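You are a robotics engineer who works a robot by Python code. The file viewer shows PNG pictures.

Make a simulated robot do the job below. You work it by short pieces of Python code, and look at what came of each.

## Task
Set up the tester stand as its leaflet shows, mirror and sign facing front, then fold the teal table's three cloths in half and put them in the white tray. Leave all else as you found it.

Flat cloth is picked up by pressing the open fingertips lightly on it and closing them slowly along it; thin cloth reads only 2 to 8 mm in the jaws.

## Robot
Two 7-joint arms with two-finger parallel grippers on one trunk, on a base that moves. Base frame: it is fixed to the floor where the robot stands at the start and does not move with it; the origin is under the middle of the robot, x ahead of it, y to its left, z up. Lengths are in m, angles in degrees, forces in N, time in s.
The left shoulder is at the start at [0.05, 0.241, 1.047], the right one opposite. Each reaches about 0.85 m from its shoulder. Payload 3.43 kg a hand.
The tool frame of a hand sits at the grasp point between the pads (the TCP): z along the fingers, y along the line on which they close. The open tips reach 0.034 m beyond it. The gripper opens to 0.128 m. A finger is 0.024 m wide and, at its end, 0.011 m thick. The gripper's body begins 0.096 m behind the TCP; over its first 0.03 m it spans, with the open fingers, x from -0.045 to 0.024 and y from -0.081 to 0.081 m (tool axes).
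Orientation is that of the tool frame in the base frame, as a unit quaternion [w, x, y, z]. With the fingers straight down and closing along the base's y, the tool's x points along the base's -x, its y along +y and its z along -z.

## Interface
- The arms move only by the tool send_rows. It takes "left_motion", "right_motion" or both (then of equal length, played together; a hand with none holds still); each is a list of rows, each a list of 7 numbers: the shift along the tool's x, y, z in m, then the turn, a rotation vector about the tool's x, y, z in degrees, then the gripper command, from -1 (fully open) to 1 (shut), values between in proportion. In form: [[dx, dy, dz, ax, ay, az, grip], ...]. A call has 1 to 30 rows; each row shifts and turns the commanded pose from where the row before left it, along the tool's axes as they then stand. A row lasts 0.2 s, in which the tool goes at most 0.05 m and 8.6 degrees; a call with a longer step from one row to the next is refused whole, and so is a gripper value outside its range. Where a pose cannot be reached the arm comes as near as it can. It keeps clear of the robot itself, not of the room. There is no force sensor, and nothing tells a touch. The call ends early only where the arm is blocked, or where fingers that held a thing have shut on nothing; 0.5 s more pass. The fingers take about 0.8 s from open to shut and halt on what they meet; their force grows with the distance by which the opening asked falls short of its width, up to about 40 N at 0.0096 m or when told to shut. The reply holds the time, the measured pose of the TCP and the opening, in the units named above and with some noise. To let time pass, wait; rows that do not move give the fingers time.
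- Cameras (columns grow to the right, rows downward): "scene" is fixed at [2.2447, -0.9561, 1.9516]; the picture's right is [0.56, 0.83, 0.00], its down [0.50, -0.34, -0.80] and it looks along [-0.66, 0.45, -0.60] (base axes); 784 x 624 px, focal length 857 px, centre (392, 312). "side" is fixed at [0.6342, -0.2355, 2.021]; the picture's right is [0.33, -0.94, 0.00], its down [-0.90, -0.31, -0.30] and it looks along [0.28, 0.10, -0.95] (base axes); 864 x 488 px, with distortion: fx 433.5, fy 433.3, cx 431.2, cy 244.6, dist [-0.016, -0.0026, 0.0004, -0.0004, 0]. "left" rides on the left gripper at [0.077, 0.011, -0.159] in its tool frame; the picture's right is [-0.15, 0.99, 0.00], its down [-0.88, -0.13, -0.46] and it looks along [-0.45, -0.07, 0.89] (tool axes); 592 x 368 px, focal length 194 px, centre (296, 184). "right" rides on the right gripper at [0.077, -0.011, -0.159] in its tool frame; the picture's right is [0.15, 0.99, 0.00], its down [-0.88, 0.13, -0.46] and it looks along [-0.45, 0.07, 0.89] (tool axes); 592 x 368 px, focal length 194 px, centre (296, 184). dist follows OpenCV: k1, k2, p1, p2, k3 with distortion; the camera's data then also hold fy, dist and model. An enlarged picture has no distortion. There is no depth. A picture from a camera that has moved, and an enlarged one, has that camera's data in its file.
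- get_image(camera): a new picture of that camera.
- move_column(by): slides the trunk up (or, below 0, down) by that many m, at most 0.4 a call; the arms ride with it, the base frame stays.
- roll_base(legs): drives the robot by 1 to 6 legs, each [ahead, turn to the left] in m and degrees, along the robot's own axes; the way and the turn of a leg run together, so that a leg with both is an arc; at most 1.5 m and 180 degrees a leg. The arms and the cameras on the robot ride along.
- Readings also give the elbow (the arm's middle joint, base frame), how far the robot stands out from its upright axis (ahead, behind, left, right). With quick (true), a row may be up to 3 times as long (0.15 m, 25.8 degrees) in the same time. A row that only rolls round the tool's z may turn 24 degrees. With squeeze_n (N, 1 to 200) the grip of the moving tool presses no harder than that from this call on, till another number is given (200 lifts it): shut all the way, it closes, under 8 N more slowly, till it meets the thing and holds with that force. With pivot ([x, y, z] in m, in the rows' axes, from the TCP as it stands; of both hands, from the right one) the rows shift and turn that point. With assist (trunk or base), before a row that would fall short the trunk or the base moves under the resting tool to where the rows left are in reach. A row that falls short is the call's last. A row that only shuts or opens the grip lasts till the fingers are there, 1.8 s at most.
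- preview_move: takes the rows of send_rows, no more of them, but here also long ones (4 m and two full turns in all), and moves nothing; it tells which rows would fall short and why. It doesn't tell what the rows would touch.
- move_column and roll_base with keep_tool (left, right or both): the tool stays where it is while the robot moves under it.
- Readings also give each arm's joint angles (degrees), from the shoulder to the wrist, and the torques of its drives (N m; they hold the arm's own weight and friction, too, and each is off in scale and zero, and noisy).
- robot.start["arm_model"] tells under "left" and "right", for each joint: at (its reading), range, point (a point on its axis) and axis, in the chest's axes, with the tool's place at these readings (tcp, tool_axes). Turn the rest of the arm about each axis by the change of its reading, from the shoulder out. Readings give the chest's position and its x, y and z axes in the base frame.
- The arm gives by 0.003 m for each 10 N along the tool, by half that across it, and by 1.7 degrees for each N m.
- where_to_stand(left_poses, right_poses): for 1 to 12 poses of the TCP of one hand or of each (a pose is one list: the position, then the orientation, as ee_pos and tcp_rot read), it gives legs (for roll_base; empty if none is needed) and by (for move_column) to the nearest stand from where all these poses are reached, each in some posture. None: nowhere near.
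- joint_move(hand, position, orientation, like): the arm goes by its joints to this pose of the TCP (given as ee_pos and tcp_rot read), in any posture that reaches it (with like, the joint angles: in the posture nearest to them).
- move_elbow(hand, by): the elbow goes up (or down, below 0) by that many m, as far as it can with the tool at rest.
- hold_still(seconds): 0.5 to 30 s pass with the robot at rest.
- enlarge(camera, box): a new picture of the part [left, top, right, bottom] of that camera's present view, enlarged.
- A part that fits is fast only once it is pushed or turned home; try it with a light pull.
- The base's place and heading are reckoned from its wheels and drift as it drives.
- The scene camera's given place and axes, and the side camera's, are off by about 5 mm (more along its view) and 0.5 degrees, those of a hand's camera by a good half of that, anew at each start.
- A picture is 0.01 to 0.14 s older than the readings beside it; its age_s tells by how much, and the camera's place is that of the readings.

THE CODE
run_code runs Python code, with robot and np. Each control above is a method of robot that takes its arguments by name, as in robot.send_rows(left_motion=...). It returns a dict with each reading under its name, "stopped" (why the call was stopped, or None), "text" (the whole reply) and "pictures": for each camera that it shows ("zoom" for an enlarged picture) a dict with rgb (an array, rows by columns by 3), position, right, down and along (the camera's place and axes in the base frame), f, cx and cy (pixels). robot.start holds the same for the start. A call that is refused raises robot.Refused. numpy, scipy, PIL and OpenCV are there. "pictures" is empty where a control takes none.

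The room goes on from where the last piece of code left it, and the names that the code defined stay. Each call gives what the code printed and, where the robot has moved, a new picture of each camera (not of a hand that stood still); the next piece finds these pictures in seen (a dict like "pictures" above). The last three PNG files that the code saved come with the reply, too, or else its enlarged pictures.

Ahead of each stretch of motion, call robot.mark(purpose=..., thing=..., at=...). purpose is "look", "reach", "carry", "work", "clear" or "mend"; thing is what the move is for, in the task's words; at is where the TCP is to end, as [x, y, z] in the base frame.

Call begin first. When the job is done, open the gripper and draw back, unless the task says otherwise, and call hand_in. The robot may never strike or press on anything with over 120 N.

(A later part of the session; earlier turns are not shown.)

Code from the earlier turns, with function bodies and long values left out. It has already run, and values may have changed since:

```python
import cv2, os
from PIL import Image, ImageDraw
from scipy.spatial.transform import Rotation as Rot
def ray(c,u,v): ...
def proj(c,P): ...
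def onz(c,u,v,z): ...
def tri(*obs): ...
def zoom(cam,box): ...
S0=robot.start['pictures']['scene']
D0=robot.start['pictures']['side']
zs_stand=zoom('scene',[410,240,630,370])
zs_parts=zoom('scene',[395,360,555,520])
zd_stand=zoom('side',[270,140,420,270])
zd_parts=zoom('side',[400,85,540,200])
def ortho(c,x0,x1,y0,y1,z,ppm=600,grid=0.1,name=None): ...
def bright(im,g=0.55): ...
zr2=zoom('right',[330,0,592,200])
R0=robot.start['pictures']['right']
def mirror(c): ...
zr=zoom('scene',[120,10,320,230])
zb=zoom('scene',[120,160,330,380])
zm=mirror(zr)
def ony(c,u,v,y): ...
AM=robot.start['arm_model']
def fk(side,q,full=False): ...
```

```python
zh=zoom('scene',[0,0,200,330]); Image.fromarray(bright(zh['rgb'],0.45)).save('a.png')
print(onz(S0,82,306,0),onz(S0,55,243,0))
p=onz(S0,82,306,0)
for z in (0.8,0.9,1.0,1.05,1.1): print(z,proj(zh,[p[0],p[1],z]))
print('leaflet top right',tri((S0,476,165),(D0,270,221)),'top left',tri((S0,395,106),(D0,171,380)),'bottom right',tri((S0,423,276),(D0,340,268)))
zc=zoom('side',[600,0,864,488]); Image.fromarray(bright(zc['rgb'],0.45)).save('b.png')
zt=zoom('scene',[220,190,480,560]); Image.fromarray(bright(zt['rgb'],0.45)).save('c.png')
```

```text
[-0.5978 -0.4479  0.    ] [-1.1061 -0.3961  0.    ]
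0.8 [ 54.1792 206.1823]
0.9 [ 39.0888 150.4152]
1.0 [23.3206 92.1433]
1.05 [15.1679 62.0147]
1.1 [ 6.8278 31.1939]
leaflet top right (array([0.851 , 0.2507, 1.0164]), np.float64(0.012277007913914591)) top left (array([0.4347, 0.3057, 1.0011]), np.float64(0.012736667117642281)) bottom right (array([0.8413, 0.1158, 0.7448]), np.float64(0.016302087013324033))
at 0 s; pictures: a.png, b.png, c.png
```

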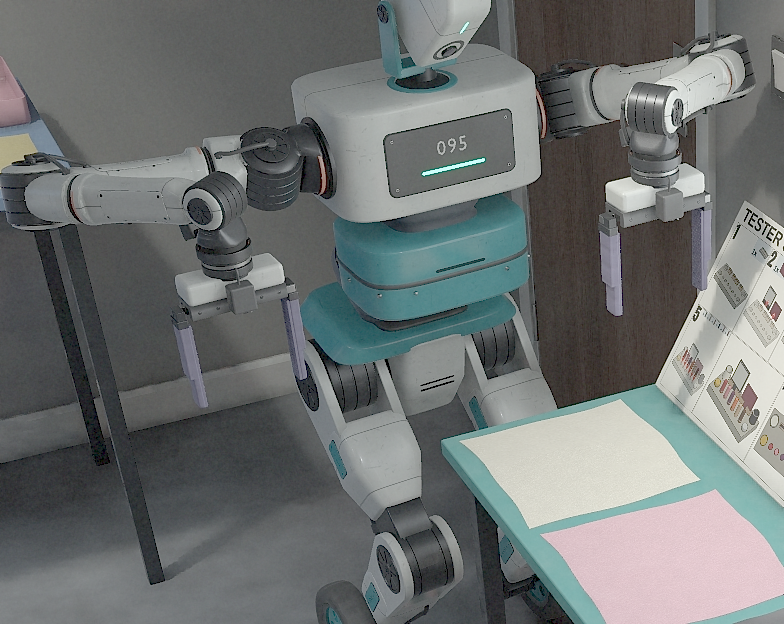

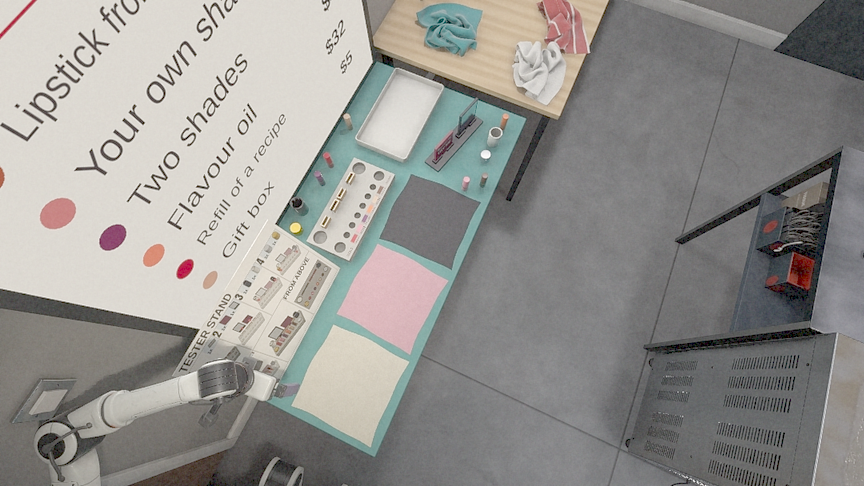

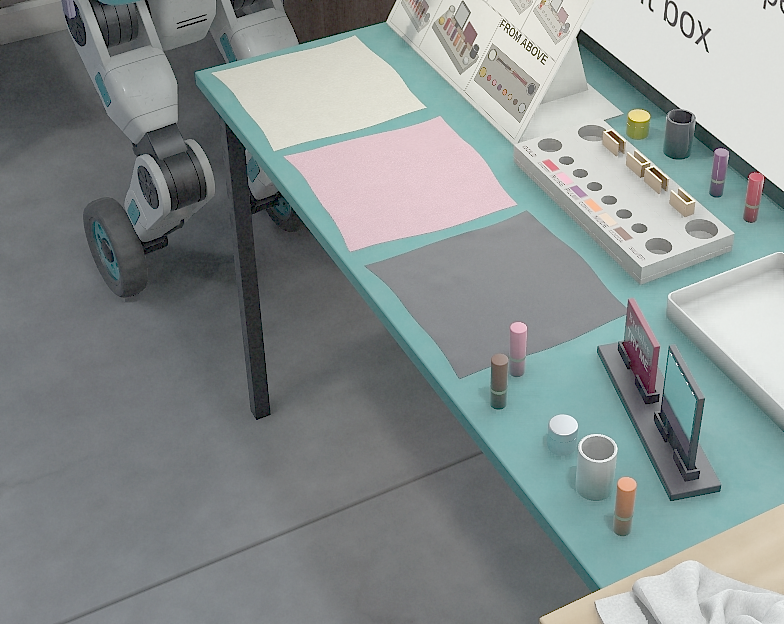

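```python
import time
def up(c,box=None,g=0.7): 
    return bright(c['rgb'],g)
z1=zoom('scene',[70,110,190,225]); z2=zoom('scene',[290,60,410,180]); z3=zoom('side',[190,350,334,431])
Image.fromarray(up(z1)).save('a.png');Image.fromarray(up(z2)).save('b.png');Image.fromarray(up(z3)).save('c.png')
for n,zz,p in (('R',z1,[0.2854,-0.3922,0.8818]),('L',z2,[0.5014,0.1265,0.9627]),('L',z3,[0.5014,0.1265,0.9627])):
    for s in(-1,1): print(n,s,proj(zz,np.array(p)+[0,s*(0.064+0.0055),-0.034]))
```

```text
R -1 [323.4223 546.2523]
R 1 [603.151  463.7827]
L -1 [313.3957 525.8462]
L 1 [545.3858 455.3688]
L -1 [645.3946 249.6755]
L 1 [334.3998 132.2708]
at 0 s; pictures: a.png, b.png, c.png
```

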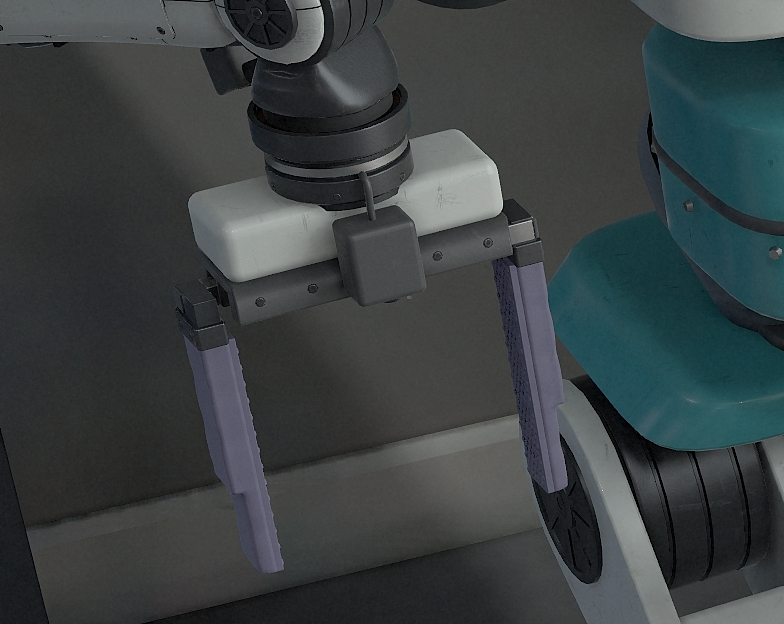

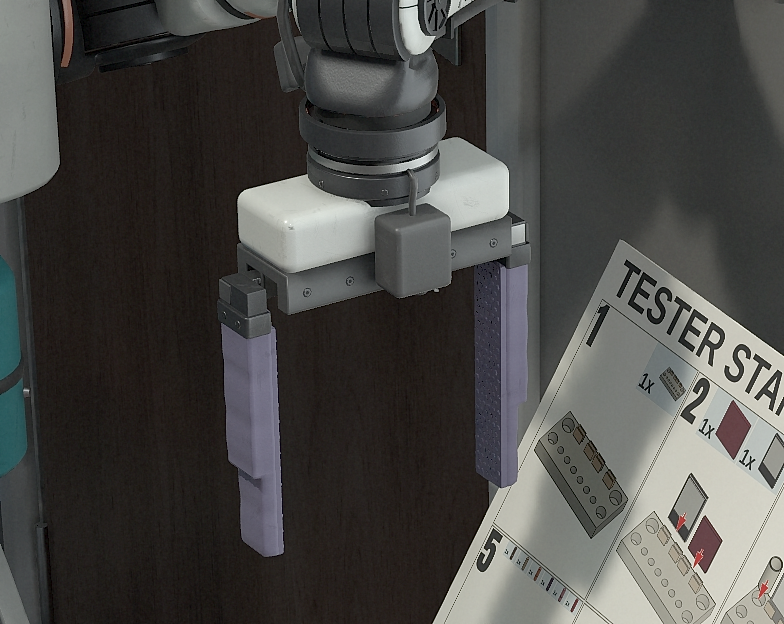

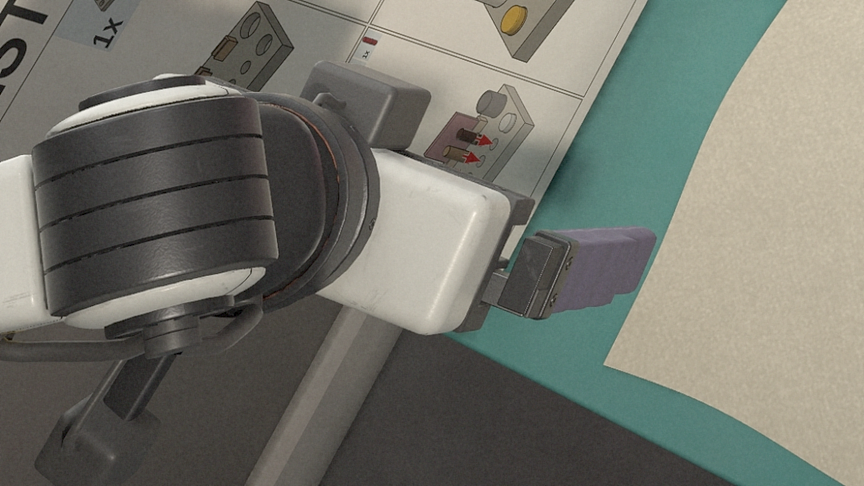

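```python
zl=zoom('left',[100,60,340,240]); Image.fromarray(cv2.resize(up(zl),None,fx=1.5,fy=1.5,interpolation=cv2.INTER_CUBIC)).save('a.png')
zs_c=zoom('scene',[225,190,435,345]); Image.fromarray(up(zs_c)).save('b.png')
zd_c=zoom('side',[260,300,480,470]); Image.fromarray(up(zd_c)).save('c.png')
```

```text
at 0 s; pictures: a.png, b.png, c.png
```

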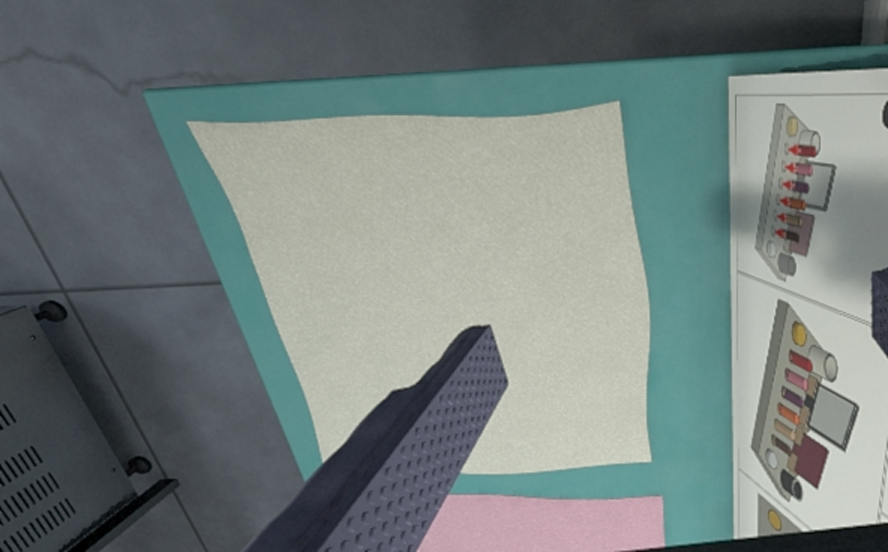

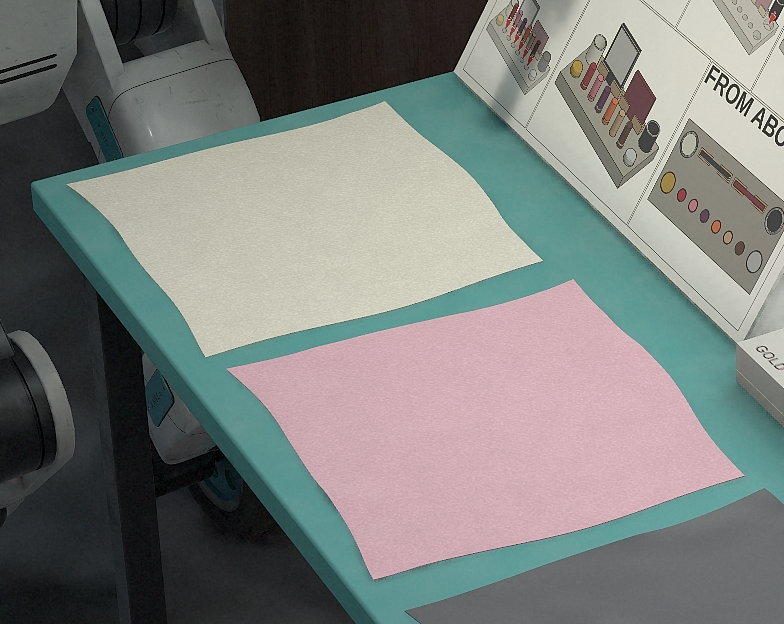

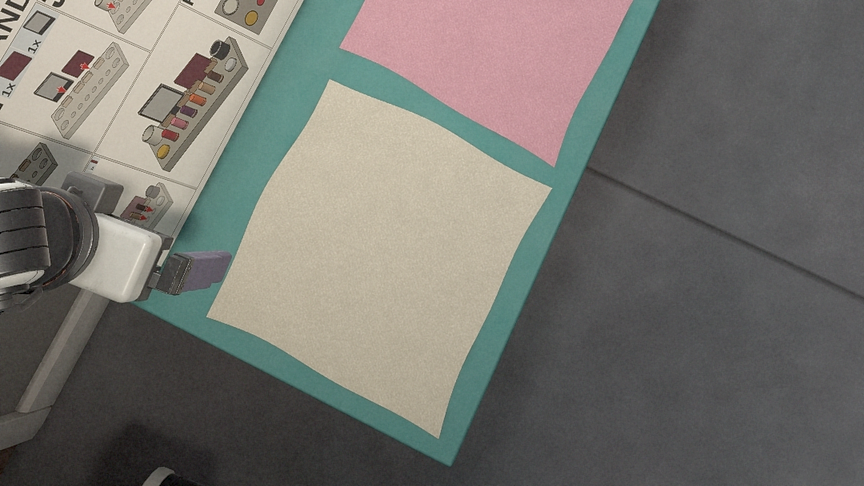

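```python
zs_t=zoom('scene',[500,280,740,480]); Image.fromarray(up(zs_t)).save('a.png')
zd_t=zoom('side',[290,20,480,170]); Image.fromarray(up(zd_t)).save('b.png')
```

```text
at 0 s; pictures: a.png, b.png
```

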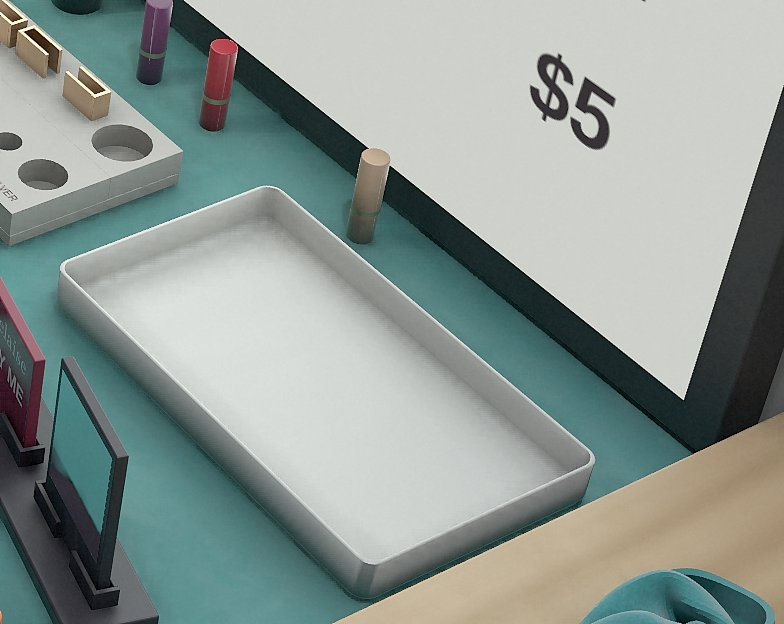

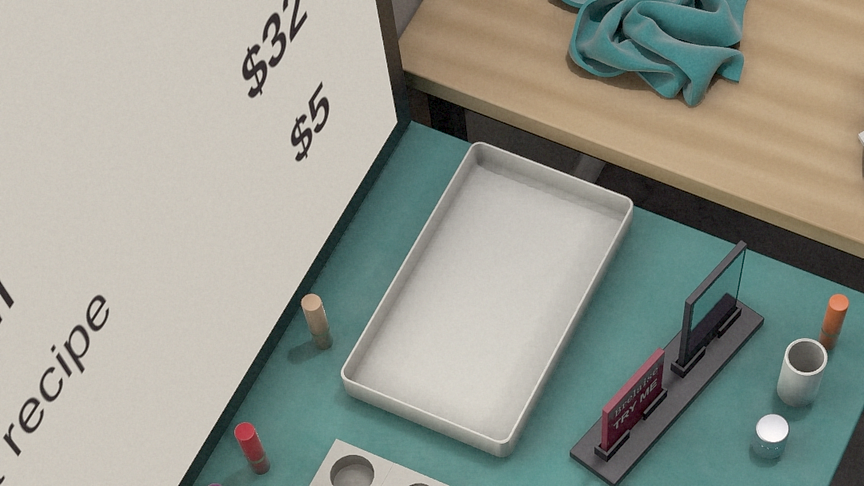

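```python
from scipy.optimize import least_squares
def qR(q): return Rot.from_quat([q[1],q[2],q[3],q[0]]).as_matrix()
def Rq(R):
    q=Rot.from_matrix(R).as_quat(); return [float(q[3]),float(q[0]),float(q[1]),float(q[2])]
def corr(c,d):
    # d: shift (camera axes), rotvec (camera axes)
    R=np.stack([c['right'],c['down'],c['along']],1); U,_,Vt=np.linalg.svd(R); R=U@Vt
    R2=R@Rot.from_rotvec(d[3:6]).as_matrix(); o=dict(c)
    o['position']=np.array(c['position'])+R@d[:3]; o['right'],o['down'],o['along']=R2.T
    return o
OB=[]  # (camname, cam, point, u, v, sigma)
def add(cn,c,d,s=1.5,scale=1):
    for k,(u,v) in d.items(): OB.append((cn,c,k,u/scale,v/scale,s))
add('scene',zs_stand,dict(sFR=(314,466),sBR=(509,396),sFL=(45,207),gold=(307,146),black=(395,149),plum=(481,224),cherry=(556,275),hGold=(120,209),h1=(155,241),h2=(184,268),h3=(214,296),h4=(245,325),h5=(277,354),h6=(309,384),hSilver=(350,422),hBlack=(440,386),hWhite=(210,183)))
add('side',zd_stand,dict(sFR=(627,122),sBR=(471,58),sFL=(449,458),sBL=(286,381),gold=(243,328),black=(248,232),plum=(328,121),cherry=(363,49),hGold=(415,404),h1=(441,356),h2=(462,318),h3=(482,281),h4=(502,244),h5=(522,207),h6=(541,171),hSilver=(565,128),hBlack=(488,99),hWhite=(338,365)))
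add('scene',zs_stand,dict(sBL=(232,154)))
add('scene',zs_parts,dict(rose=(197,94),cocoa=(153,167),silver=(300,318),white=(380,373),coral=(447,455),signL=(458,28),signR=(517,139),mirL=(552,136),mirR=(620,260),rack1=(549,484),rack2=(379,138)))
add('side',zd_parts,dict(rose=(435,392),cocoa=(515,375),silver=(518,284),white=(562,189),coral=(605,119),signL=(299,262),signR=(374,181),mirL=(408,119),mirR=(480,41),rack1=(508,141),rack2=(313,358)))
add('scene',zs_c,dict(c1=(66,184),c2=(385,101),c3=(543,261),c4=(205,357),p1=(227,368),p2=(574,279),tc=(32,183)))
add('side',zd_c,dict(c1=(439,439),c2=(207,317),c3=(329,79),c4=(552,188),p1=(555,167),p2=(340,48),tc=(451,466)))
add('left',zl,dict(c1=(187,122),c2=(620,101),c3=(651,462),p2=(663,496),tc=(145,91)),1.0,1.5)
add('scene',zs_t,dict(nude=(375,157),bc=(684,400),trBL=(270,186),trFL=(61,264),trFR=(368,563),trBR=(594,462),d5=(552,87)),2)
add('side',zd_t,dict(nude=(311,301),bc=(398,121),trBL=(344,377),trFL=(506,445),trFR=(631,200),trBR=(476,144),d5=(301,139)),2)
add('scene',S0,dict(dot1=(476,22),dot2=(473,72),dot3=(470,117)),1);add('side',D0,dict(dot1=(109,238),dot2=(150,256),dot3=(181,271)),1)
KN={}
pR=np.array([0.2854,-0.3922,0.8818]);pL=np.array([0.5014,0.1265,0.9627])
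KN['Ra']=pR+[0.012,-0.0695,-0.034];KN['Rb']=pR+[0.012,0.0695,-0.034];KN['La']=pL+[0.012,-0.0695,-0.034];KN['Lb']=pL+[0.012,0.0695,-0.034];KN['Lc']=pL+[0,-0.075,-0.034]
add('scene',z1,dict(Ra=(273,572),Rb=(559,490)),4);add('scene',z2,dict(La=(273,555),Lb=(509,485)),4);add('side',z3,dict(Lc=(646,261)),4)
def BA(OB,KN,prior=None):
    cams=sorted({o[0] for o in OB}); pts=sorted({o[2] for o in OB if o[2] not in KN})
    P0=[tri(*[(o[1],o[3],o[4]) for o in OB if o[2]==p])[0] for p in pts]
    x0=np.r_[np.zeros(6*len(cams)),np.ravel(P0)]
    def un(x): return {c:x[6*i:6*i+6] for i,c in enumerate(cams)},{**KN,**{p:x[6*len(cams)+3*i:6*len(cams)+3*i+3] for i,p in enumerate(pts)}}
    def res(x):
        C,P=un(x); r=[]; cache={}
        for cn,c,k,u,v,s in OB:
            if id(c) not in cache: cache[id(c)]=corr(c,C[cn])
            r+=list((proj(cache[id(c)],P[k])-[u,v])/s)
        for cn in cams:
            f=1 if cn in('scene','side') else 0.6
            r+=list(C[cn]/(f*np.r_[0.005,0.005,0.01,[np.radians(0.5)]*3]))
        for grp in (['c1','c2','c3','c4','p1','p2'],['rose','cocoa','coral','plum','cherry','nude'],['h1','h2','h3','h4','h5','h6','hGold','hSilver','hBlack','hWhite','sFR','sBR','sFL']):
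            zz=np.array([P[k][2] for k in grp]); r+=list((zz-zz.mean())/0.0007)
        return np.array(r)
    s=least_squares(res,x0,loss='soft_l1',x_scale=0.01); return un(s.x)+(s.fun,)
C0,P0,f=BA(OB,KN)
print({k:np.r_[v[:3]*1000,np.degrees(v[3:])].round(2) for k,v in C0.items()},np.sqrt(np.mean(f**2)))
th=np.arctan2(*(P0['h6']-P0['h1'])[[1,0]]); print(np.degrees(th))
Dc=corr(zd_parts,C0['side']); tfr=onz(Dc,694,129,P0['tc'][2]); th=np.arctan2(*(tfr-P0['tc'])[[1,0]]); print('table',np.degrees(th),tfr)
TO=P0['tc'].copy();TO[2]=0; TR=Rot.from_euler('z',th).as_matrix()
for k,v in P0.items(): print(k,v,TR.T@(v-TO))
```

```text
{'left': array([-1.15, -0.42,  0.29,  0.08, -0.09, -0.08]), 'scene': array([ 0.85,  1.8 ,  0.07,  0.31,  0.65, -0.16]), 'side': array([ 1.21,  0.67,  4.8 ,  0.11,  0.05, -0.  ])} 0.31400954922758806
-5.3884969318998825
table -5.483455506176842 [ 1.5624 -0.2817  0.741 ]
Ra [ 0.2974 -0.4617  0.8478] [-0.06   -0.3     0.8478]
Rb [ 0.2974 -0.3227  0.8478] [-0.0733 -0.1617  0.8478]
La [0.5134 0.057  0.9287] [0.1054 0.2369 0.9287]
Lb [0.5134 0.196  0.9287] [0.0922 0.3753 0.9287]
Lc [0.5014 0.0515 0.9287] [0.094  0.2303 0.9287]
bc [1.584  0.2998 0.7791] [1.1479 0.5809 0.7791]
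black [0.9869 0.3167 0.8054] [0.5519 0.5407 0.8054]
c1 [ 0.4047 -0.1508  0.744 ] [0.0171 0.0197 0.744 ]
c2 [0.431 0.101 0.744] [0.0192 0.2729 0.744 ]
c3 [0.6802 0.0773 0.7439] [0.2696 0.2731 0.7439]
c4 [ 0.6534 -0.1742  0.7439] [0.2669 0.0202 0.7439]
cherry [1.167  0.2914 0.8151] [0.7336 0.5327 0.8151]
cocoa [ 1.265  -0.2101  0.8151] [0.8792 0.0429 0.8151]
coral [ 1.4947 -0.2125  0.8151] [1.108  0.0624 0.8151]
d5 [1.424  0.3168 0.9234] [0.987  0.5826 0.9234]
dot1 [0.6751 0.3868 1.2858] [0.2349 0.5807 1.2858]
dot2 [0.6755 0.3888 1.1629] [0.2351 0.5827 1.1629]
dot3 [0.6733 0.39   1.0427] [0.2328 0.5837 1.0427]
gold [0.9172 0.2994 0.7764] [0.4842 0.5168 0.7764]
h1 [0.9481 0.139  0.7749] [0.5304 0.3601 0.7749]
h2 [0.984  0.1353 0.7749] [0.5664 0.3599 0.7749]
h3 [1.0196 0.1321 0.7748] [0.6021 0.36   0.7748]
h4 [1.0557 0.1287 0.7748] [0.6384 0.3601 0.7748]
h5 [1.0919 0.1254 0.7749] [0.6747 0.3603 0.7749]
h6 [1.1275 0.122  0.7748] [0.7106 0.3604 0.7748]
hBlack [1.1756 0.1894 0.7748] [0.752  0.432  0.7748]
hGold [0.904  0.1432 0.7748] [0.486  0.36   0.7748]
hSilver [1.1716 0.1177 0.7748] [0.7548 0.3602 0.7748]
hWhite [0.9138 0.2145 0.7748] [0.4889 0.4319 0.7748]
mirL [ 1.4057 -0.0785  0.8742] [1.0066 0.1874 0.8742]
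mirR [ 1.4867 -0.1084  0.8738] [1.0901 0.1653 0.8738]
nude [1.3232 0.2855 0.8151] [0.8897 0.5417 0.8151]
p1 [ 0.6734 -0.1691  0.7441] [0.2863 0.0271 0.7441]
p2 [0.713  0.0809 0.7442] [0.3018 0.2798 0.7442]
plum [1.0965 0.292  0.815 ] [0.6635 0.5266 0.815 ]
rack1 [ 1.4946 -0.1434  0.7525] [1.1013 0.1312 0.7525]
rack2 [ 1.2609 -0.0574  0.7535] [0.8604 0.1945 0.7535]
rose [ 1.2332 -0.1592  0.8151] [0.8426 0.0905 0.8151]
sBL [0.8895 0.2521 0.7712] [0.4611 0.4671 0.7712]
sBR [1.2076 0.2183 0.7748] [0.7811 0.4638 0.7748]
sFL [0.8725 0.1015 0.7746] [0.4586 0.3155 0.7746]
sFR [1.1932 0.07   0.7751] [0.7809 0.3149 0.7751]
signL [ 1.2888 -0.035   0.8389] [0.8861 0.2194 0.8389]
signR [ 1.3705 -0.0659  0.8394] [0.9703 0.1965 0.8394]
silver [ 1.3599 -0.1891  0.7766] [0.9716 0.0729 0.7766]
tc [ 0.3858 -0.1688  0.741 ] [0.    0.    0.741]
trBL [1.2745 0.2384 0.7777] [0.8457 0.4902 0.7777]
trBR [1.5865 0.2112 0.7749] [1.1589 0.493  0.7749]
trFL [1.2563 0.0582 0.7783] [0.8448 0.3091 0.7783]
trFR [1.5691 0.0282 0.7783] [1.1591 0.3092 0.7783]
white [ 1.4313 -0.1989  0.8056] [1.0436 0.0699 0.8056]
at 0 s; pictures: none, as the robot has not moved
```

```python
from scipy.spatial.transform import Slerp
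ST=dict(robot.start)
def upd(r):
    for k,v in r.items():
        if k not in('pictures',): ST[k]=v
    if r.get('stopped'): print('STOPPED:',r['stopped'])
    return r
def pose(h): return np.array(ST[h+'_ee_pos'],float),qR(ST[h+'_tcp_rot'])
def ori(yaw,tilt,cam='far'):
    a=np.radians(yaw);t=np.radians(tilt); f=np.array([np.cos(a),np.sin(a),0]);u=np.array([0,0,1.])
    z=-u*np.cos(t)+f*np.sin(t); x=f*np.cos(t)+u*np.sin(t)
    if cam=='near': x=-x
    return np.stack([x,np.cross(z,x),z],1)
def g_of(w): return float(np.clip(1-2*w/0.128,-1,1))
GR={'left':-1.0,'right':-1.0}
def dense(wps,blend=0.04):
    # wps: [(p,R,g)], corners rounded; returns dense lists
    P=[];Q=[];G=[]
    for (p0,R0,g0),(p1,R1,g1) in zip(wps[:-1],wps[1:]):
        rv=Rot.from_matrix(R0.T@R1).as_rotvec()
        L=max(np.linalg.norm(p1-p0),np.linalg.norm(rv)*0.33,1e-3); n=int(np.ceil(L/0.001))
        for s in np.arange(n)/n:
            P.append(p0+s*(p1-p0));Q.append(R0@Rot.from_rotvec(rv*s).as_matrix());G.append(g0+s*(g1-g0))
    P.append(wps[-1][0]);Q.append(wps[-1][1]);G.append(wps[-1][2])
    P=np.array(P);G=np.array(G);q=Rot.from_matrix(np.array(Q)).as_quat()
    for i in range(1,len(q)):
        if q[i]@q[i-1]<0:q[i]=-q[i]
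    k=int(blend/0.001);N=len(P);P2=P.copy();q2=q.copy()
    for i in range(N):
        m=min(k,i,N-1-i)
        if m>0: P2[i]=P[i-m:i+m+1].mean(0);q2[i]=q[i-m:i+m+1].mean(0)
    return P2,Rot.from_quat(q2),G
def sample(P,Q,G,v,n=None):
    ds=np.maximum(np.linalg.norm(np.diff(P,axis=0),axis=1),(Q[:-1].inv()*Q[1:]).magnitude()*0.335)+1e-7
    s=np.r_[0,np.cumsum(ds)];L=s[-1]
    if n is None: n=max(2,int(np.ceil(L/v+1.25)))
    w=np.ones(n)
    if n>=4: w[0]=0.5;w[-1]=0.4;w[-2]=0.85
    elif n>=2: w[-1]=0.6
    t=np.r_[0,np.cumsum(w)]/w.sum()*L; t[-1]=L
    return np.stack([np.interp(t,s,P[:,i]) for i in range(3)],1),Slerp(s,Q)(np.clip(t,0,L)),np.interp(t,s,G)
def rows_of(p,q,g):
    R=q.as_matrix();out=[]
    for i in range(len(p)-1):
        out.append([*map(float,R[i].T@(p[i+1]-p[i])),*map(float,np.degrees(Rot.from_matrix(R[i].T@R[i+1]).as_rotvec())),float(np.clip(g[i+1],-1,1))])
    return out
def plan(left=None,right=None,v=0.045,blend=0.04):
    D={}
    for h,w in(('left',left),('right',right)):
        if w is None: continue
        p,R=pose(h); W=[(p,R,GR[h])]
        for x in w:
            W.append((np.array(x[0],float),W[-1][1] if x[1] is None else x[1],W[-1][2] if len(x)<3 or x[2] is None else x[2]))
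        D[h]=dense(W,blend)
    n=max(len(sample(*d,v)[0])-1 for d in D.values())
    return {h:sample(*d,v,n) for h,d in D.items()}
def prev(PL):
    r=robot.preview_move(**{h+'_motion':rows_of(*s)[:30] for h,s in PL.items()}); return r['text']
def run(PL,**kw):
    RW={h:rows_of(*s) for h,s in PL.items()}; n=len(next(iter(RW.values())))
    for i in range(0,n,30):
        r=upd(robot.send_rows(**{h+'_motion':w[i:i+30] for h,w in RW.items()},**kw))
        if r.get('stopped'): break
    for h,s in PL.items():
        GR[h]=float(s[2][-1]); p,R=pose(h)
        print(h,'n',n,'err mm',((p-s[0][-1])*1000).round(1),'deg',np.degrees((Rot.from_matrix(R)*s[1][-1].inv()).as_rotvec()).round(2),'w',ST[h+'_gripper_width'],'q',ST[h+'_joint angles'],'chest z',ST['chest position'][2])
    return r
PL=plan(right=[([0.30,-0.33,1.02],ori(75,30))])
print(prev(PL))
```

```text
every row is in reach
at 0 s; pictures: scene, side
```

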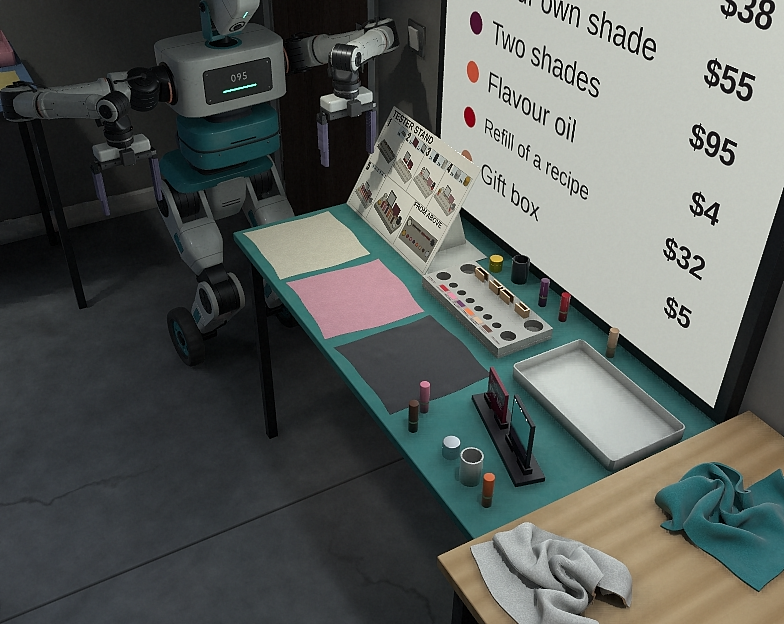

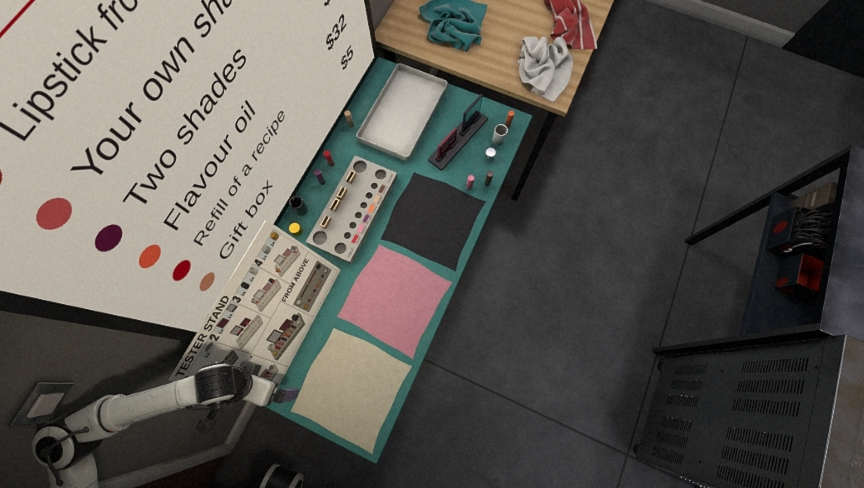

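```python
def ik(side,p,R,q0,it=120,soft=0.0):
    q=np.array(q0,float); rg=np.array(AM[side]['range'])
    for _ in range(it):
        P,RR,pts,axs=fk(side,q,True)
        e=np.r_[p-P,0.3*Rot.from_matrix(R@RR.T).as_rotvec()]
        if np.linalg.norm(e)<2e-4: break
        J=np.vstack([np.cross(axs,P-pts).T,0.3*axs.T])
        m=np.minimum(q-rg[:,0],rg[:,1]-q); w=np.clip(m/20,0.05,1)
        Jw=J*w; dq=w*(Jw.T@np.linalg.solve(Jw@Jw.T+2e-4*np.eye(6),e))
        dq*=min(1,0.3/np.abs(dq).max()); q=np.clip(q+np.degrees(dq),rg[:,0],rg[:,1])
    return q,np.linalg.norm(e),np.minimum(q-rg[:,0],rg[:,1]-q).min(),pts
def torobot(base,p,R,cz=1.047):
    Rb=Rot.from_euler('z',base[2],degrees=True).as_matrix()
    return Rb.T@(np.array(p)-[base[0],base[1],cz]),Rb.T@R
TASK=[('mir pick','right',(1.048,.176,.875),(165,30,'far')),('mir put','right',(.573,.432,.897),(180,30,'far')),
('sign pick','right',(.928,.208,.845),(165,25,'far')),('sign put','right',(.667,.432,.867),(180,25,'far')),
('white pick','right',(1.044,.07,.81),(120,30,'far')),('white put','right',(.489,.432,.825),(135,30,'far')),
('silver pick','right',(.972,.073,.795),(200,15,'far')),('silver put','right',(.755,.36,.81),(120,15,'far')),
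('cocoa pick','right',(.879,.043,.82),(200,25,'far')),('rose pick','right',(.843,.09,.82),(200,25,'far')),('coral pick','right',(1.108,.062,.82),(135,25,'far')),
('nude pick','right',(.89,.542,.82),(90,30,'far')),('cherry pick','right',(.734,.533,.82),(100,30,'far')),('cherry put','right',(.53,.36,.835),(135,30,'far')),
('black pick','left',(.552,.541,.81),(90,22,'near')),('black put','left',(.752,.432,.825),(60,22,'near')),
('gold pick','left',(.484,.517,.797),(115,15,'near')),('gold put','left',(.486,.36,.81),(115,15,'near')),
('plum pick','left',(.6635,.527,.82),(80,25,'near')),('plum put','left',(.602,.36,.835),(60,25,'near'))]
for base in [(0.69,-0.15,90),(0.70,-0.13,90)]:
    print(base)
    for n,h,p,o in TASK:
        pp,RR=torobot(base,p,ori(*o)); q,e,m,pts=ik(h,pp,RR,AM[h]['at'] if h=='left' else [70,70,-50,110,-70,70,-20])
        print('%-12s'%n,'err %.4f'%e,'margin %4.0f'%m,'dist %.3f'%np.linalg.norm(pts[5]-pts[1]),q.round(0),'wrist',pts[5].round(2),'elbow',pts[3].round(2))
zmc=corr(zr,C0['scene']); zm=mirror(zmc)
for n,a,b in [('screw top',(356,185),(526,147)),('waist',(391,411),(528,374)),('notch',(384,497),(466,474))]: print(n,tri((zmc,*a),(zm,*b)))
print('waist bottom front',ony(zmc,455,432,0),'chest bottom',ony(zmc,450,277,0))
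print('knee',tri((corr(zb,C0['scene']),337,399),(zr2,189,131)))
```

```text
(0.69, -0.15, 90)
mir pick     err 0.0000 margin   24 dist 0.338 [ 56. 105. -55. 120. -56.  72. -62.] wrist [ 0.3  -0.47  0.03] elbow [ 0.   -0.55  0.04]
mir put      err 0.0001 margin   17 dist 0.586 [ 88.  -6. -68.  41. -87.  81. -45.] wrist [ 0.58 -0.    0.05] elbow [ 0.36 -0.19 -0.  ]
sign pick    err 0.0000 margin   15 dist 0.297 [ 61.  80. -56. 129. -79.  75. -28.] wrist [ 0.33 -0.33  0.01] elbow [ 0.12 -0.54 -0.03]
sign put     err 0.0000 margin   30 dist 0.558 [ 84.   9. -69.  56. -89.  85. -44.] wrist [ 0.58 -0.08  0.03] elbow [ 0.36 -0.27 -0.03]
white pick   err 0.0412 margin    0 dist 0.227 [ 71. 138. -93. 144. -77.  43. -31.] wrist [ 0.13 -0.45 -0.04] elbow [-0.15 -0.46  0.07]
white put    err 0.0001 margin    7 dist 0.574 [  82.  -16.  -78.   48. -115.   66.   18.] wrist [ 0.5   0.12 -0.02] elbow [ 0.34 -0.14 -0.04]
silver pick  err 0.0078 margin    0 dist 0.227 [ 51.  98. -60. 144. -80.  74. -64.] wrist [ 0.25 -0.34 -0.02] elbow [ 0.04 -0.55  0.02]
silver put   err 0.0000 margin   27 dist 0.432 [  77.   27.  -76.   97. -109.   88.   38.] wrist [ 0.46 -0.1  -0.01] elbow [ 0.33 -0.36 -0.06]
cocoa pick   err 0.0431 margin    0 dist 0.227 [ 53.  83. -56. 144. -74.  75. -50.] wrist [ 0.27 -0.3  -0.02] elbow [ 0.1  -0.55 -0.02]
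rose pick    err 0.0021 margin    0 dist 0.227 [ 58.  68. -59. 144. -81.  80. -38.] wrist [ 0.28 -0.25 -0.01] elbow [ 0.17 -0.52 -0.06]
coral pick   err 0.0001 margin    8 dist 0.264 [ 60. 137. -82. 136. -61.  50. -58.] wrist [ 0.14 -0.49 -0.01] elbow [-0.13 -0.47  0.11]
nude pick    err 0.0000 margin   40 dist 0.526 [  77.   28.  -71.   69. -124.   74.   40.] wrist [ 0.57 -0.2  -0.02] elbow [ 0.33 -0.37 -0.06]
cherry pick  err 0.0000 margin   33 dist 0.547 [  80.   10.  -75.   61. -125.   73.   40.] wrist [ 0.57 -0.06 -0.02] elbow [ 0.35 -0.28 -0.05]
cherry put   err 0.0000 margin   21 dist 0.493 [  80.   -2.  -79.   80. -119.   74.   36.] wrist [ 0.43  0.08 -0.01] elbow [ 0.36 -0.21 -0.05]
black pick   err 0.0000 margin   33 dist 0.562 [  94.   15. -102.   54.  -95.   66. -139.] wrist [ 0.6   0.14 -0.02] elbow [0.35 0.3  0.01]
black put    err 0.0000 margin   27 dist 0.524 [  96.    4.  -99.   70.  -95.   66. -142.] wrist [ 0.51 -0.02 -0.  ] elbow [0.36 0.24 0.03]
gold pick    err 0.0000 margin   41 dist 0.565 [  94.   19. -105.   52.  -91.   74. -120.] wrist [ 0.61  0.18 -0.02] elbow [0.35 0.32 0.02]
gold put     err 0.0000 margin   37 dist 0.410 [ 104.   40. -110.  103.  -97.   77.  -91.] wrist [ 0.45  0.18 -0.01] elbow [0.29 0.42 0.05]
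plum pick    err 0.0000 margin   28 dist 0.564 [  94.    5. -101.   53.  -97.   64. -139.] wrist [ 0.58  0.04 -0.01] elbow [0.36 0.25 0.02]
plum put     err 0.0000 margin   35 dist 0.388 [  99.   37. -101.  109. -102.   64. -134.] wrist [0.42 0.14 0.  ] elbow [0.31 0.41 0.04]
(0.7, -0.13, 90)
mir pick     err 0.0000 margin   19 dist 0.317 [ 56. 109. -57. 125. -55.  69. -62.] wrist [ 0.28 -0.46  0.03] elbow [-0.01 -0.54  0.06]
mir put      err 0.0000 margin   19 dist 0.572 [ 87.  -4. -69.  49. -88.  80. -40.] wrist [0.56 0.01 0.05] elbow [ 0.36 -0.2  -0.01]
sign pick    err 0.0001 margin   10 dist 0.275 [ 61.  81. -57. 134. -80.  73. -25.] wrist [ 0.31 -0.32  0.01] elbow [ 0.11 -0.55 -0.02]
sign put     err 0.0002 margin   31 dist 0.542 [ 83.  10. -70.  63. -89.  84. -39.] wrist [ 0.56 -0.07  0.03] elbow [ 0.36 -0.28 -0.03]
white pick   err 0.0569 margin    0 dist 0.227 [ 79. 144. -98. 144. -77.  49. -36.] wrist [ 0.1  -0.46 -0.04] elbow [-0.18 -0.44  0.05]
white put    err 0.0001 margin    7 dist 0.565 [  81.  -16.  -79.   52. -116.   68.   23.] wrist [ 0.48  0.13 -0.02] elbow [ 0.34 -0.14 -0.04]
silver pick  err 0.0294 margin    0 dist 0.227 [ 52.  98. -62. 144. -80.  74. -64.] wrist [ 0.25 -0.35 -0.03] elbow [ 0.03 -0.55  0.02]
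silver put   err 0.0000 margin   26 dist 0.417 [  77.   27.  -76.  101. -110.   89.   42.] wrist [ 0.44 -0.09 -0.01] elbow [ 0.33 -0.36 -0.06]
cocoa pick   err 0.0641 margin    0 dist 0.227 [ 52.  82. -57. 144. -74.  75. -48.] wrist [ 0.27 -0.3  -0.02] elbow [ 0.1  -0.55 -0.03]
rose pick    err 0.0211 margin    0 dist 0.227 [ 57.  66. -58. 144. -82.  81. -35.] wrist [ 0.28 -0.24 -0.02] elbow [ 0.17 -0.52 -0.07]
coral pick   err 0.0000 margin    4 dist 0.248 [ 62. 141. -85. 140. -62.  51. -59.] wrist [ 0.12 -0.48 -0.01] elbow [-0.15 -0.45  0.11]
nude pick    err 0.0000 margin   39 dist 0.507 [  76.   30.  -72.   75. -125.   76.   44.] wrist [ 0.55 -0.19 -0.02] elbow [ 0.32 -0.38 -0.06]
cherry pick  err 0.0000 margin   34 dist 0.531 [  79.   11.  -75.   67. -126.   75.   45.] wrist [ 0.55 -0.05 -0.02] elbow [ 0.35 -0.28 -0.05]
cherry put   err 0.0000 margin   20 dist 0.484 [  80.   -3.  -80.   83. -121.   76.   40.] wrist [ 0.41  0.09 -0.01] elbow [ 0.35 -0.21 -0.05]
black pick   err 0.0000 margin   38 dist 0.541 [  95.   20. -103.   63.  -97.   66. -134.] wrist [ 0.58  0.15 -0.02] elbow [0.35 0.33 0.02]
black put    err 0.0000 margin   31 dist 0.502 [  97.    8. -100.   77.  -96.   66. -137.] wrist [ 0.49 -0.01 -0.  ] elbow [0.36 0.26 0.03]
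gold pick    err 0.0000 margin   41 dist 0.544 [  96.   24. -106.   62.  -92.   74. -116.] wrist [ 0.59  0.19 -0.02] elbow [0.34 0.35 0.02]
gold put     err 0.0000 margin   35 dist 0.388 [ 105.   43. -110.  109.  -98.   77.  -89.] wrist [ 0.43  0.19 -0.01] elbow [0.28 0.44 0.05]
plum pick    err 0.0000 margin   33 dist 0.542 [  95.   10. -102.   62.  -98.   64. -133.] wrist [ 0.56  0.05 -0.01] elbow [0.36 0.27 0.02]
plum put     err 0.0000 margin   30 dist 0.366 [ 100.   40. -101.  114. -103.   65. -132.] wrist [0.4  0.15 0.  ] elbow [0.3  0.43 0.04]
screw top (array([ 0.1486, -0.0901,  1.0862]), np.float64(8.193797250113358e-05))
waist (array([ 0.1367, -0.0776,  0.8442]), np.float64(0.00021167909504221367))
notch (array([ 0.0204, -0.0492,  0.6863]), np.float64(0.00043488961473295024))
waist bottom front [0.1129 0.     0.7894] chest bottom [0.1398 0.     0.97  ]
knee (array([ 0.1385, -0.1839,  0.3743]), np.float64(0.00037740819856944976))
at 0 s; pictures: none, as the robot has not moved
```

```python
def boxpts(lo,hi,s=0.008):
    g=[np.linspace(a,b,max(2,int(np.ceil((b-a)/s))+1)) for a,b in zip(lo,hi)]
    P=np.stack(np.meshgrid(*g,indexing='ij'),-1).reshape(-1,3)
    return P[(np.isclose(P,lo)|np.isclose(P,hi)).any(1)]
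def handpts(w,h='left'):
    sy=0.011 if h=='left' else -0.011; L=[]
    for s in(-1,1):
        for (z0,z1,t) in((-0.005,0.034,0.011),(-0.096,-0.005,0.018)):
            b=boxpts([-0.012,w/2,z0],[0.012,w/2+t,z1],0.006); b[:,1]*=s; L.append(b)
    fin=np.vstack(L)
    body=np.vstack([boxpts([-0.024,-0.081,-0.155],[0.024,0.081,-0.096]),boxpts([-0.045,-0.022,-0.145],[-0.02,0.022,-0.096])])
    sph=[([0.088,sy,-0.172],0.026),([0.06,sy,-0.185],0.015),([0,0,-0.18],0.04),([0,0,-0.205],0.04),([0,0,-0.236],0.05)]
    return fin,body,sph
def sd_box(P,c,hs,R=np.eye(3)):
    q=np.abs((P-c)@R)-hs; return np.linalg.norm(np.maximum(q,0),axis=-1)+np.minimum(q.max(-1),0)
def sd_cyl(P,c,r,z0,z1):
    a=np.linalg.norm(P[...,:2]-np.array(c[:2]),axis=-1)-r; b=np.abs(P[...,2]-(z0+z1)/2)-(z1-z0)/2
    return np.hypot(np.maximum(a,0),np.maximum(b,0))+np.minimum(np.maximum(a,b),0)
Rz=lambda a:Rot.from_euler('z',a,degrees=True).as_matrix()
ZT=0.742
ENV={'wall':('b',[0.6,0.682,1.2],[1.2,0.1,1],np.eye(3)),
 'leaf':('b',[0.22,0.405,0.882],[0.214,0.006,0.156],Rot.from_euler('x',-27.3,degrees=True).as_matrix()),
 'stand':('b',[0.62,0.39,0.758],[0.161,0.075,0.017],np.eye(3)),
 'tray':('b',[1.002,0.40,0.76],[0.16,0.095,0.018],np.eye(3))}
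def clear(p,R,w,env,h='left',skip=(),arm=None):
    fin,body,sph=handpts(w,h); P=np.vstack([fin,body,[s[0] for s in sph]])@R.T+p; rr=np.r_[np.zeros(len(fin)+len(body)),[s[1] for s in sph]]
    if arm is not None:
        A=np.vstack([np.linspace(arm[1],arm[3],8),np.linspace(arm[3],arm[5],10)]); P=np.vstack([P,A]); rr=np.r_[rr,[0.05]*9,[0.042]*9]
    out=[]
    for k,e in env.items():
        if k in skip: continue
        d=(sd_box(P,np.array(e[1]),np.array(e[2]),e[3]) if e[0]=='b' else sd_cyl(P,*e[1:]))-rr
        i=d.argmin(); out.append((round(float(d[i]),3),k,'fin' if i<len(fin) else 'body' if i<len(fin)+len(body) else 'sph%d'%(i-len(fin)-len(body))))
    return sorted(out)
E=dict(ENV); E['mirror']=('b',[0.573,0.432,0.836],[0.045,0.005,0.061],np.eye(3));E['sign']=('b',[0.667,0.432,0.819],[0.045,0.005,0.044],np.eye(3));E['white']=('c',[0.489,0.432],0.0225,0.76,0.82)
for n,p,w in [('black',(0.552,0.541,0.812),0.065),('gold',(0.484,0.517,0.797),0.055),('plum',(0.6635,0.5266,0.822),0.045),('cherry',(0.7336,0.5327,0.822),0.045),('nude',(0.89,0.5417,0.822),0.045)]:
    res=[]
    for cam in('near','far'):
        for yaw in range(40,150,10):
            for t in range(0,45,5):
                c=clear(np.array(p),ori(yaw,t,cam),w,E,skip=('stand',)); res.append((c[0][0],cam,yaw,t,c[:3]))
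    for cam in('near','far'):
        for x in sorted([x for x in res if x[1]==cam],reverse=True)[:2]: print(n,x)
```

```text
black (0.021, 'near', 90, 15, [(0.021, 'wall', 'fin'), (0.034, 'mirror', 'sph0'), (0.045, 'leaf', 'body')])
black (0.018, 'near', 90, 20, [(0.018, 'wall', 'fin'), (0.028, 'mirror', 'sph0'), (0.041, 'leaf', 'body')])
black (0.009, 'far', 80, 25, [(0.009, 'wall', 'fin'), (0.011, 'mirror', 'body'), (0.033, 'leaf', 'body')])
black (0.008, 'far', 90, 25, [(0.008, 'wall', 'sph0'), (0.014, 'mirror', 'body'), (0.038, 'leaf', 'body')])
gold (0.013, 'near', 110, 0, [(0.013, 'leaf', 'sph4'), (0.015, 'wall', 'body'), (0.047, 'white', 'fin')])
gold (0.013, 'near', 100, 0, [(0.013, 'leaf', 'sph4'), (0.015, 'wall', 'sph4'), (0.052, 'white', 'fin')])
gold (0.009, 'far', 140, 20, [(0.009, 'mirror', 'body'), (0.01, 'wall', 'body'), (0.016, 'leaf', 'body')])
gold (0.006, 'far', 130, 20, [(0.006, 'leaf', 'body'), (0.006, 'mirror', 'body'), (0.014, 'wall', 'sph0')])
plum (0.035, 'near', 90, 15, [(0.035, 'wall', 'fin'), (0.043, 'mirror', 'body'), (0.062, 'sign', 'body')])
plum (0.032, 'near', 90, 20, [(0.032, 'wall', 'fin'), (0.035, 'mirror', 'body'), (0.053, 'sign', 'body')])
plum (0.022, 'far', 90, 25, [(0.022, 'wall', 'sph0'), (0.024, 'mirror', 'body'), (0.028, 'sign', 'body')])
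plum (0.016, 'far', 90, 30, [(0.016, 'mirror', 'body'), (0.02, 'sign', 'body'), (0.028, 'wall', 'fin')])
cherry (0.029, 'near', 90, 15, [(0.029, 'wall', 'fin'), (0.06, 'mirror', 'body'), (0.066, 'sign', 'body')])
cherry (0.026, 'near', 90, 20, [(0.026, 'wall', 'fin'), (0.053, 'mirror', 'body'), (0.058, 'sign', 'body')])
cherry (0.021, 'far', 90, 30, [(0.021, 'sign', 'body'), (0.022, 'wall', 'fin'), (0.041, 'mirror', 'body')])
cherry (0.018, 'far', 80, 25, [(0.018, 'wall', 'sph0'), (0.032, 'sign', 'body'), (0.051, 'mirror', 'body')])
nude (0.02, 'near', 90, 15, [(0.02, 'wall', 'fin'), (0.045, 'tray', 'fin'), (0.121, 'sign', 'body')])
nude (0.017, 'near', 90, 20, [(0.017, 'wall', 'fin'), (0.047, 'tray', 'fin'), (0.116, 'sign', 'body')])
nude (0.013, 'far', 90, 30, [(0.013, 'wall', 'fin'), (0.051, 'tray', 'fin'), (0.108, 'sign', 'body')])
nude (0.011, 'far', 90, 35, [(0.011, 'wall', 'fin'), (0.052, 'tray', 'fin'), (0.104, 'sign', 'body')])
at 0 s; pictures: none, as the robot has not moved
```

```python
TASK=[('mir pick',(1.048,.176,.875),(-15,0,'far')),('mir put',(.573,.432,.897),(0,0,'far')),
('sign pick',(.928,.208,.845),(-15,0,'far')),('sign put',(.667,.432,.867),(0,0,'far')),
('white pick',(1.044,.07,.81),(30,0,'far')),('white put',(.489,.432,.825),(135,20,'far')),
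('white pickN',(1.044,.07,.81),(30,0,'near')),('white putN',(.489,.432,.825),(135,20,'near')),
('silver pick',(.972,.073,.795),(60,0,'near')),('silver put',(.755,.36,.81),(90,0,'near')),
('cocoa pick',(.879,.043,.82),(45,0,'near')),('rose pick',(.843,.09,.82),(45,0,'near')),('coral pick',(1.108,.062,.82),(45,15,'near')),
('nude pick',(.89,.542,.82),(90,15,'near')),('cherry pick',(.734,.533,.82),(90,15,'near')),('cherry put',(.53,.36,.835),(90,15,'near')),
('black pick',(.552,.541,.81),(90,15,'near')),('black put',(.752,.432,.825),(90,15,'near')),
('gold pick',(.484,.517,.797),(110,5,'near')),('gold put',(.486,.36,.81),(110,5,'near')),
('plum pick',(.6635,.527,.82),(90,15,'near')),('plum put',(.602,.36,.835),(90,15,'near'))]
for base in [(0.69,-0.23,45)]:
    print(base)
    for n,p,o in TASK:
        pp,RR=torobot(base,p,ori(*o)); q0=list(AM['left']['at']); 
        if o[2]=='far': q0[6]=0
        q,e,m,pts=ik('left',pp,RR,q0)
        print('%-12s'%n,'err %.4f'%e,'margin %4.0f'%m,'dist %.3f'%np.linalg.norm(pts[5]-pts[1]),q.round(0),'wrist',pts[5].round(2),'elbowT',(Rz(base[2])@pts[3]+[base[0],base[1],1.047]).round(2))
```

```text
(0.69, -0.23, 45)
mir pick     err 0.0000 margin   26 dist 0.536 [102.   9. -99.  65. -76.  89.  -5.] wrist [0.54 0.03 0.06] elbowT [0.75 0.21 1.11]
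mir put      err 0.0000 margin   12 dist 0.464 [ 116.   85. -103.   89.  -88.  103.  -42.] wrist [0.39 0.55 0.09] elbowT [0.37 0.22 1.06]
sign pick    err 0.0000 margin   30 dist 0.441 [ 103.   33. -101.   95.  -80.   85.    1.] wrist [0.48 0.14 0.03] elbowT [0.63 0.27 1.1 ]
sign put     err 0.0000 margin   21 dist 0.473 [ 109.   73. -104.   86.  -85.   94.  -32.] wrist [0.45 0.48 0.06] elbowT [0.42 0.26 1.08]
white pick   err 0.0000 margin   26 dist 0.498 [ 101.    3. -105.   78.  -76.   78.   58.] wrist [ 0.46 -0.04 -0.  ] elbowT [0.77 0.19 1.1 ]
white put    err 0.0000 margin   18 dist 0.399 [ 121.   99. -117.  106. -114.   97.   96.] wrist [ 0.33  0.53 -0.  ] elbowT [0.32 0.18 1.02]
white pickN  err 0.0001 margin   27 dist 0.498 [  98.    4. -101.   78.  -80.   82. -122.] wrist [ 0.46 -0.04 -0.  ] elbowT [0.77 0.19 1.09]
white putN   err 0.0000 margin   18 dist 0.399 [ 120.   99. -116.  106. -113.   97.  -84.] wrist [ 0.33  0.53 -0.  ] elbowT [0.32 0.18 1.02]
silver pick  err 0.0000 margin   38 dist 0.429 [ 100.   15. -105.   98.  -82.   77.  -84.] wrist [ 0.41  0.01 -0.02] elbowT [0.72 0.23 1.1 ]
silver put   err 0.0001 margin   31 dist 0.433 [ 104.   64. -108.   97.  -85.   84. -103.] wrist [ 0.46  0.37 -0.  ] elbowT [0.47 0.27 1.08]
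cocoa pick   err 0.0002 margin   22 dist 0.331 [ 105.   25. -103.  122.  -82.   78.  -85.] wrist [0.33 0.06 0.01] elbowT [0.67 0.25 1.12]
rose pick    err 0.0002 margin   17 dist 0.310 [ 105.   37. -103.  127.  -83.   79.  -92.] wrist [0.33 0.12 0.01] elbowT [0.61 0.28 1.11]
coral pick   err 0.0000 margin   18 dist 0.512 [ 101.   -5. -104.   74.  -90.   76. -100.] wrist [ 0.44 -0.09  0.  ] elbowT [0.8  0.16 1.1 ]
nude pick    err 0.0001 margin   21 dist 0.606 [  93.   22. -105.   23.  -87.   77. -134.] wrist [0.64 0.36 0.  ] elbowT [0.69 0.25 1.06]
cherry pick  err 0.0000 margin   38 dist 0.527 [ 101.   58. -109.   68.  -93.   75. -124.] wrist [0.53 0.47 0.  ] elbowT [0.5  0.28 1.08]
cherry put   err 0.0000 margin   21 dist 0.324 [ 117.  111. -107.  123. -106.   94. -123.] wrist [0.26 0.49 0.02] elbowT [0.29 0.13 1.  ]
black pick   err 0.0002 margin   32 dist 0.504 [ 108.   82. -113.   76.  -96.   74. -140.] wrist [ 0.4   0.6  -0.01] elbowT [0.38 0.23 1.06]
black put    err 0.0000 margin   35 dist 0.442 [ 107.   64. -111.   95.  -98.   80. -103.] wrist [0.47 0.38 0.01] elbowT [0.47 0.27 1.08]
gold pick    err 0.0001 margin   33 dist 0.526 [ 108.   85. -113.   69.  -91.   82. -132.] wrist [ 0.37  0.66 -0.01] elbowT [0.37 0.22 1.05]
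gold put     err 0.0002 margin   18 dist 0.370 [ 115.  111. -108.  113. -101.   97. -113.] wrist [ 0.26  0.54 -0.  ] elbowT [0.29 0.13 1.  ]
plum pick    err 0.0001 margin   37 dist 0.502 [ 105.   69. -110.   77.  -96.   76. -126.] wrist [0.47 0.51 0.  ] elbowT [0.44 0.26 1.07]
plum put     err 0.0001 margin   21 dist 0.327 [ 115.   97. -109.  123. -104.   91. -109.] wrist [0.31 0.44 0.02] elbowT [0.33 0.18 1.03]
at 0 s; pictures: none, as the robot has not moved
```

```python
def T2W(p): return TR@np.array(p,float)+TO
def W2T(p): return TR.T@(np.array(p,float)-TO)
robot.mark(purpose='reach',thing='mirror',at=[float(x) for x in T2W([1.0,0.2,0.96])])
r=upd(robot.roll_base(legs=[[0,-82.5],[0.1975,0],[0.491,77.1],[0.464,0]]))
print(r['text'])
b=ST['robot x, y, heading']; print(W2T([b[0],b[1],0]),b[2]-np.degrees(th))
```

```text
t: 10.6
left_ee_pos: [1.3154, -0.4608, 0.9625]
left_tcp_rot: [-0.002, 0.039, 0.999, 0.001]
left_gripper_width: 0.1279
left_joint angles: [112.5, 25.9, -95.9, 80.8, -70.6, 97.3, -124.9]
left_joint torques: [14.52, 1.42, 6.58, -1.53, 0.02, 0.21, -0.02]
left_elbow: [1.149, -0.215, 1.155]
right_ee_pos: [1.0597, -0.9608, 0.8814]
right_tcp_rot: [-0.002, 0.039, 0.999, -0.001]
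right_gripper_width: 0.1279
right_joint angles: [57.4, 97.6, -43.8, 131.1, -77.8, 97.8, -144.0]
right_joint torques: [4.39, 5.12, 5.35, -0.99, 0.0, 0.0, -0.01]
right_elbow: [0.7961, -1.099, 1.074]
trunk travel left (down, up): [-0.218, 0.183]
robot x, y, heading: [0.8034, -0.5442, -4.5]
stands out: [0.55, 0.28, 0.42, 0.62]
chest position: [0.8059, -0.5475, 1.0471]
chest axes: [[0.9969, -0.0784, -0.0013], [0.0784, 0.9969, 0.0], [0.0013, -0.0001, 1.0]]
cut short: leg 3
[ 0.4516 -0.3338  0.    ] 0.983455506176842
at 11 s; pictures: scene, right, left, side
```

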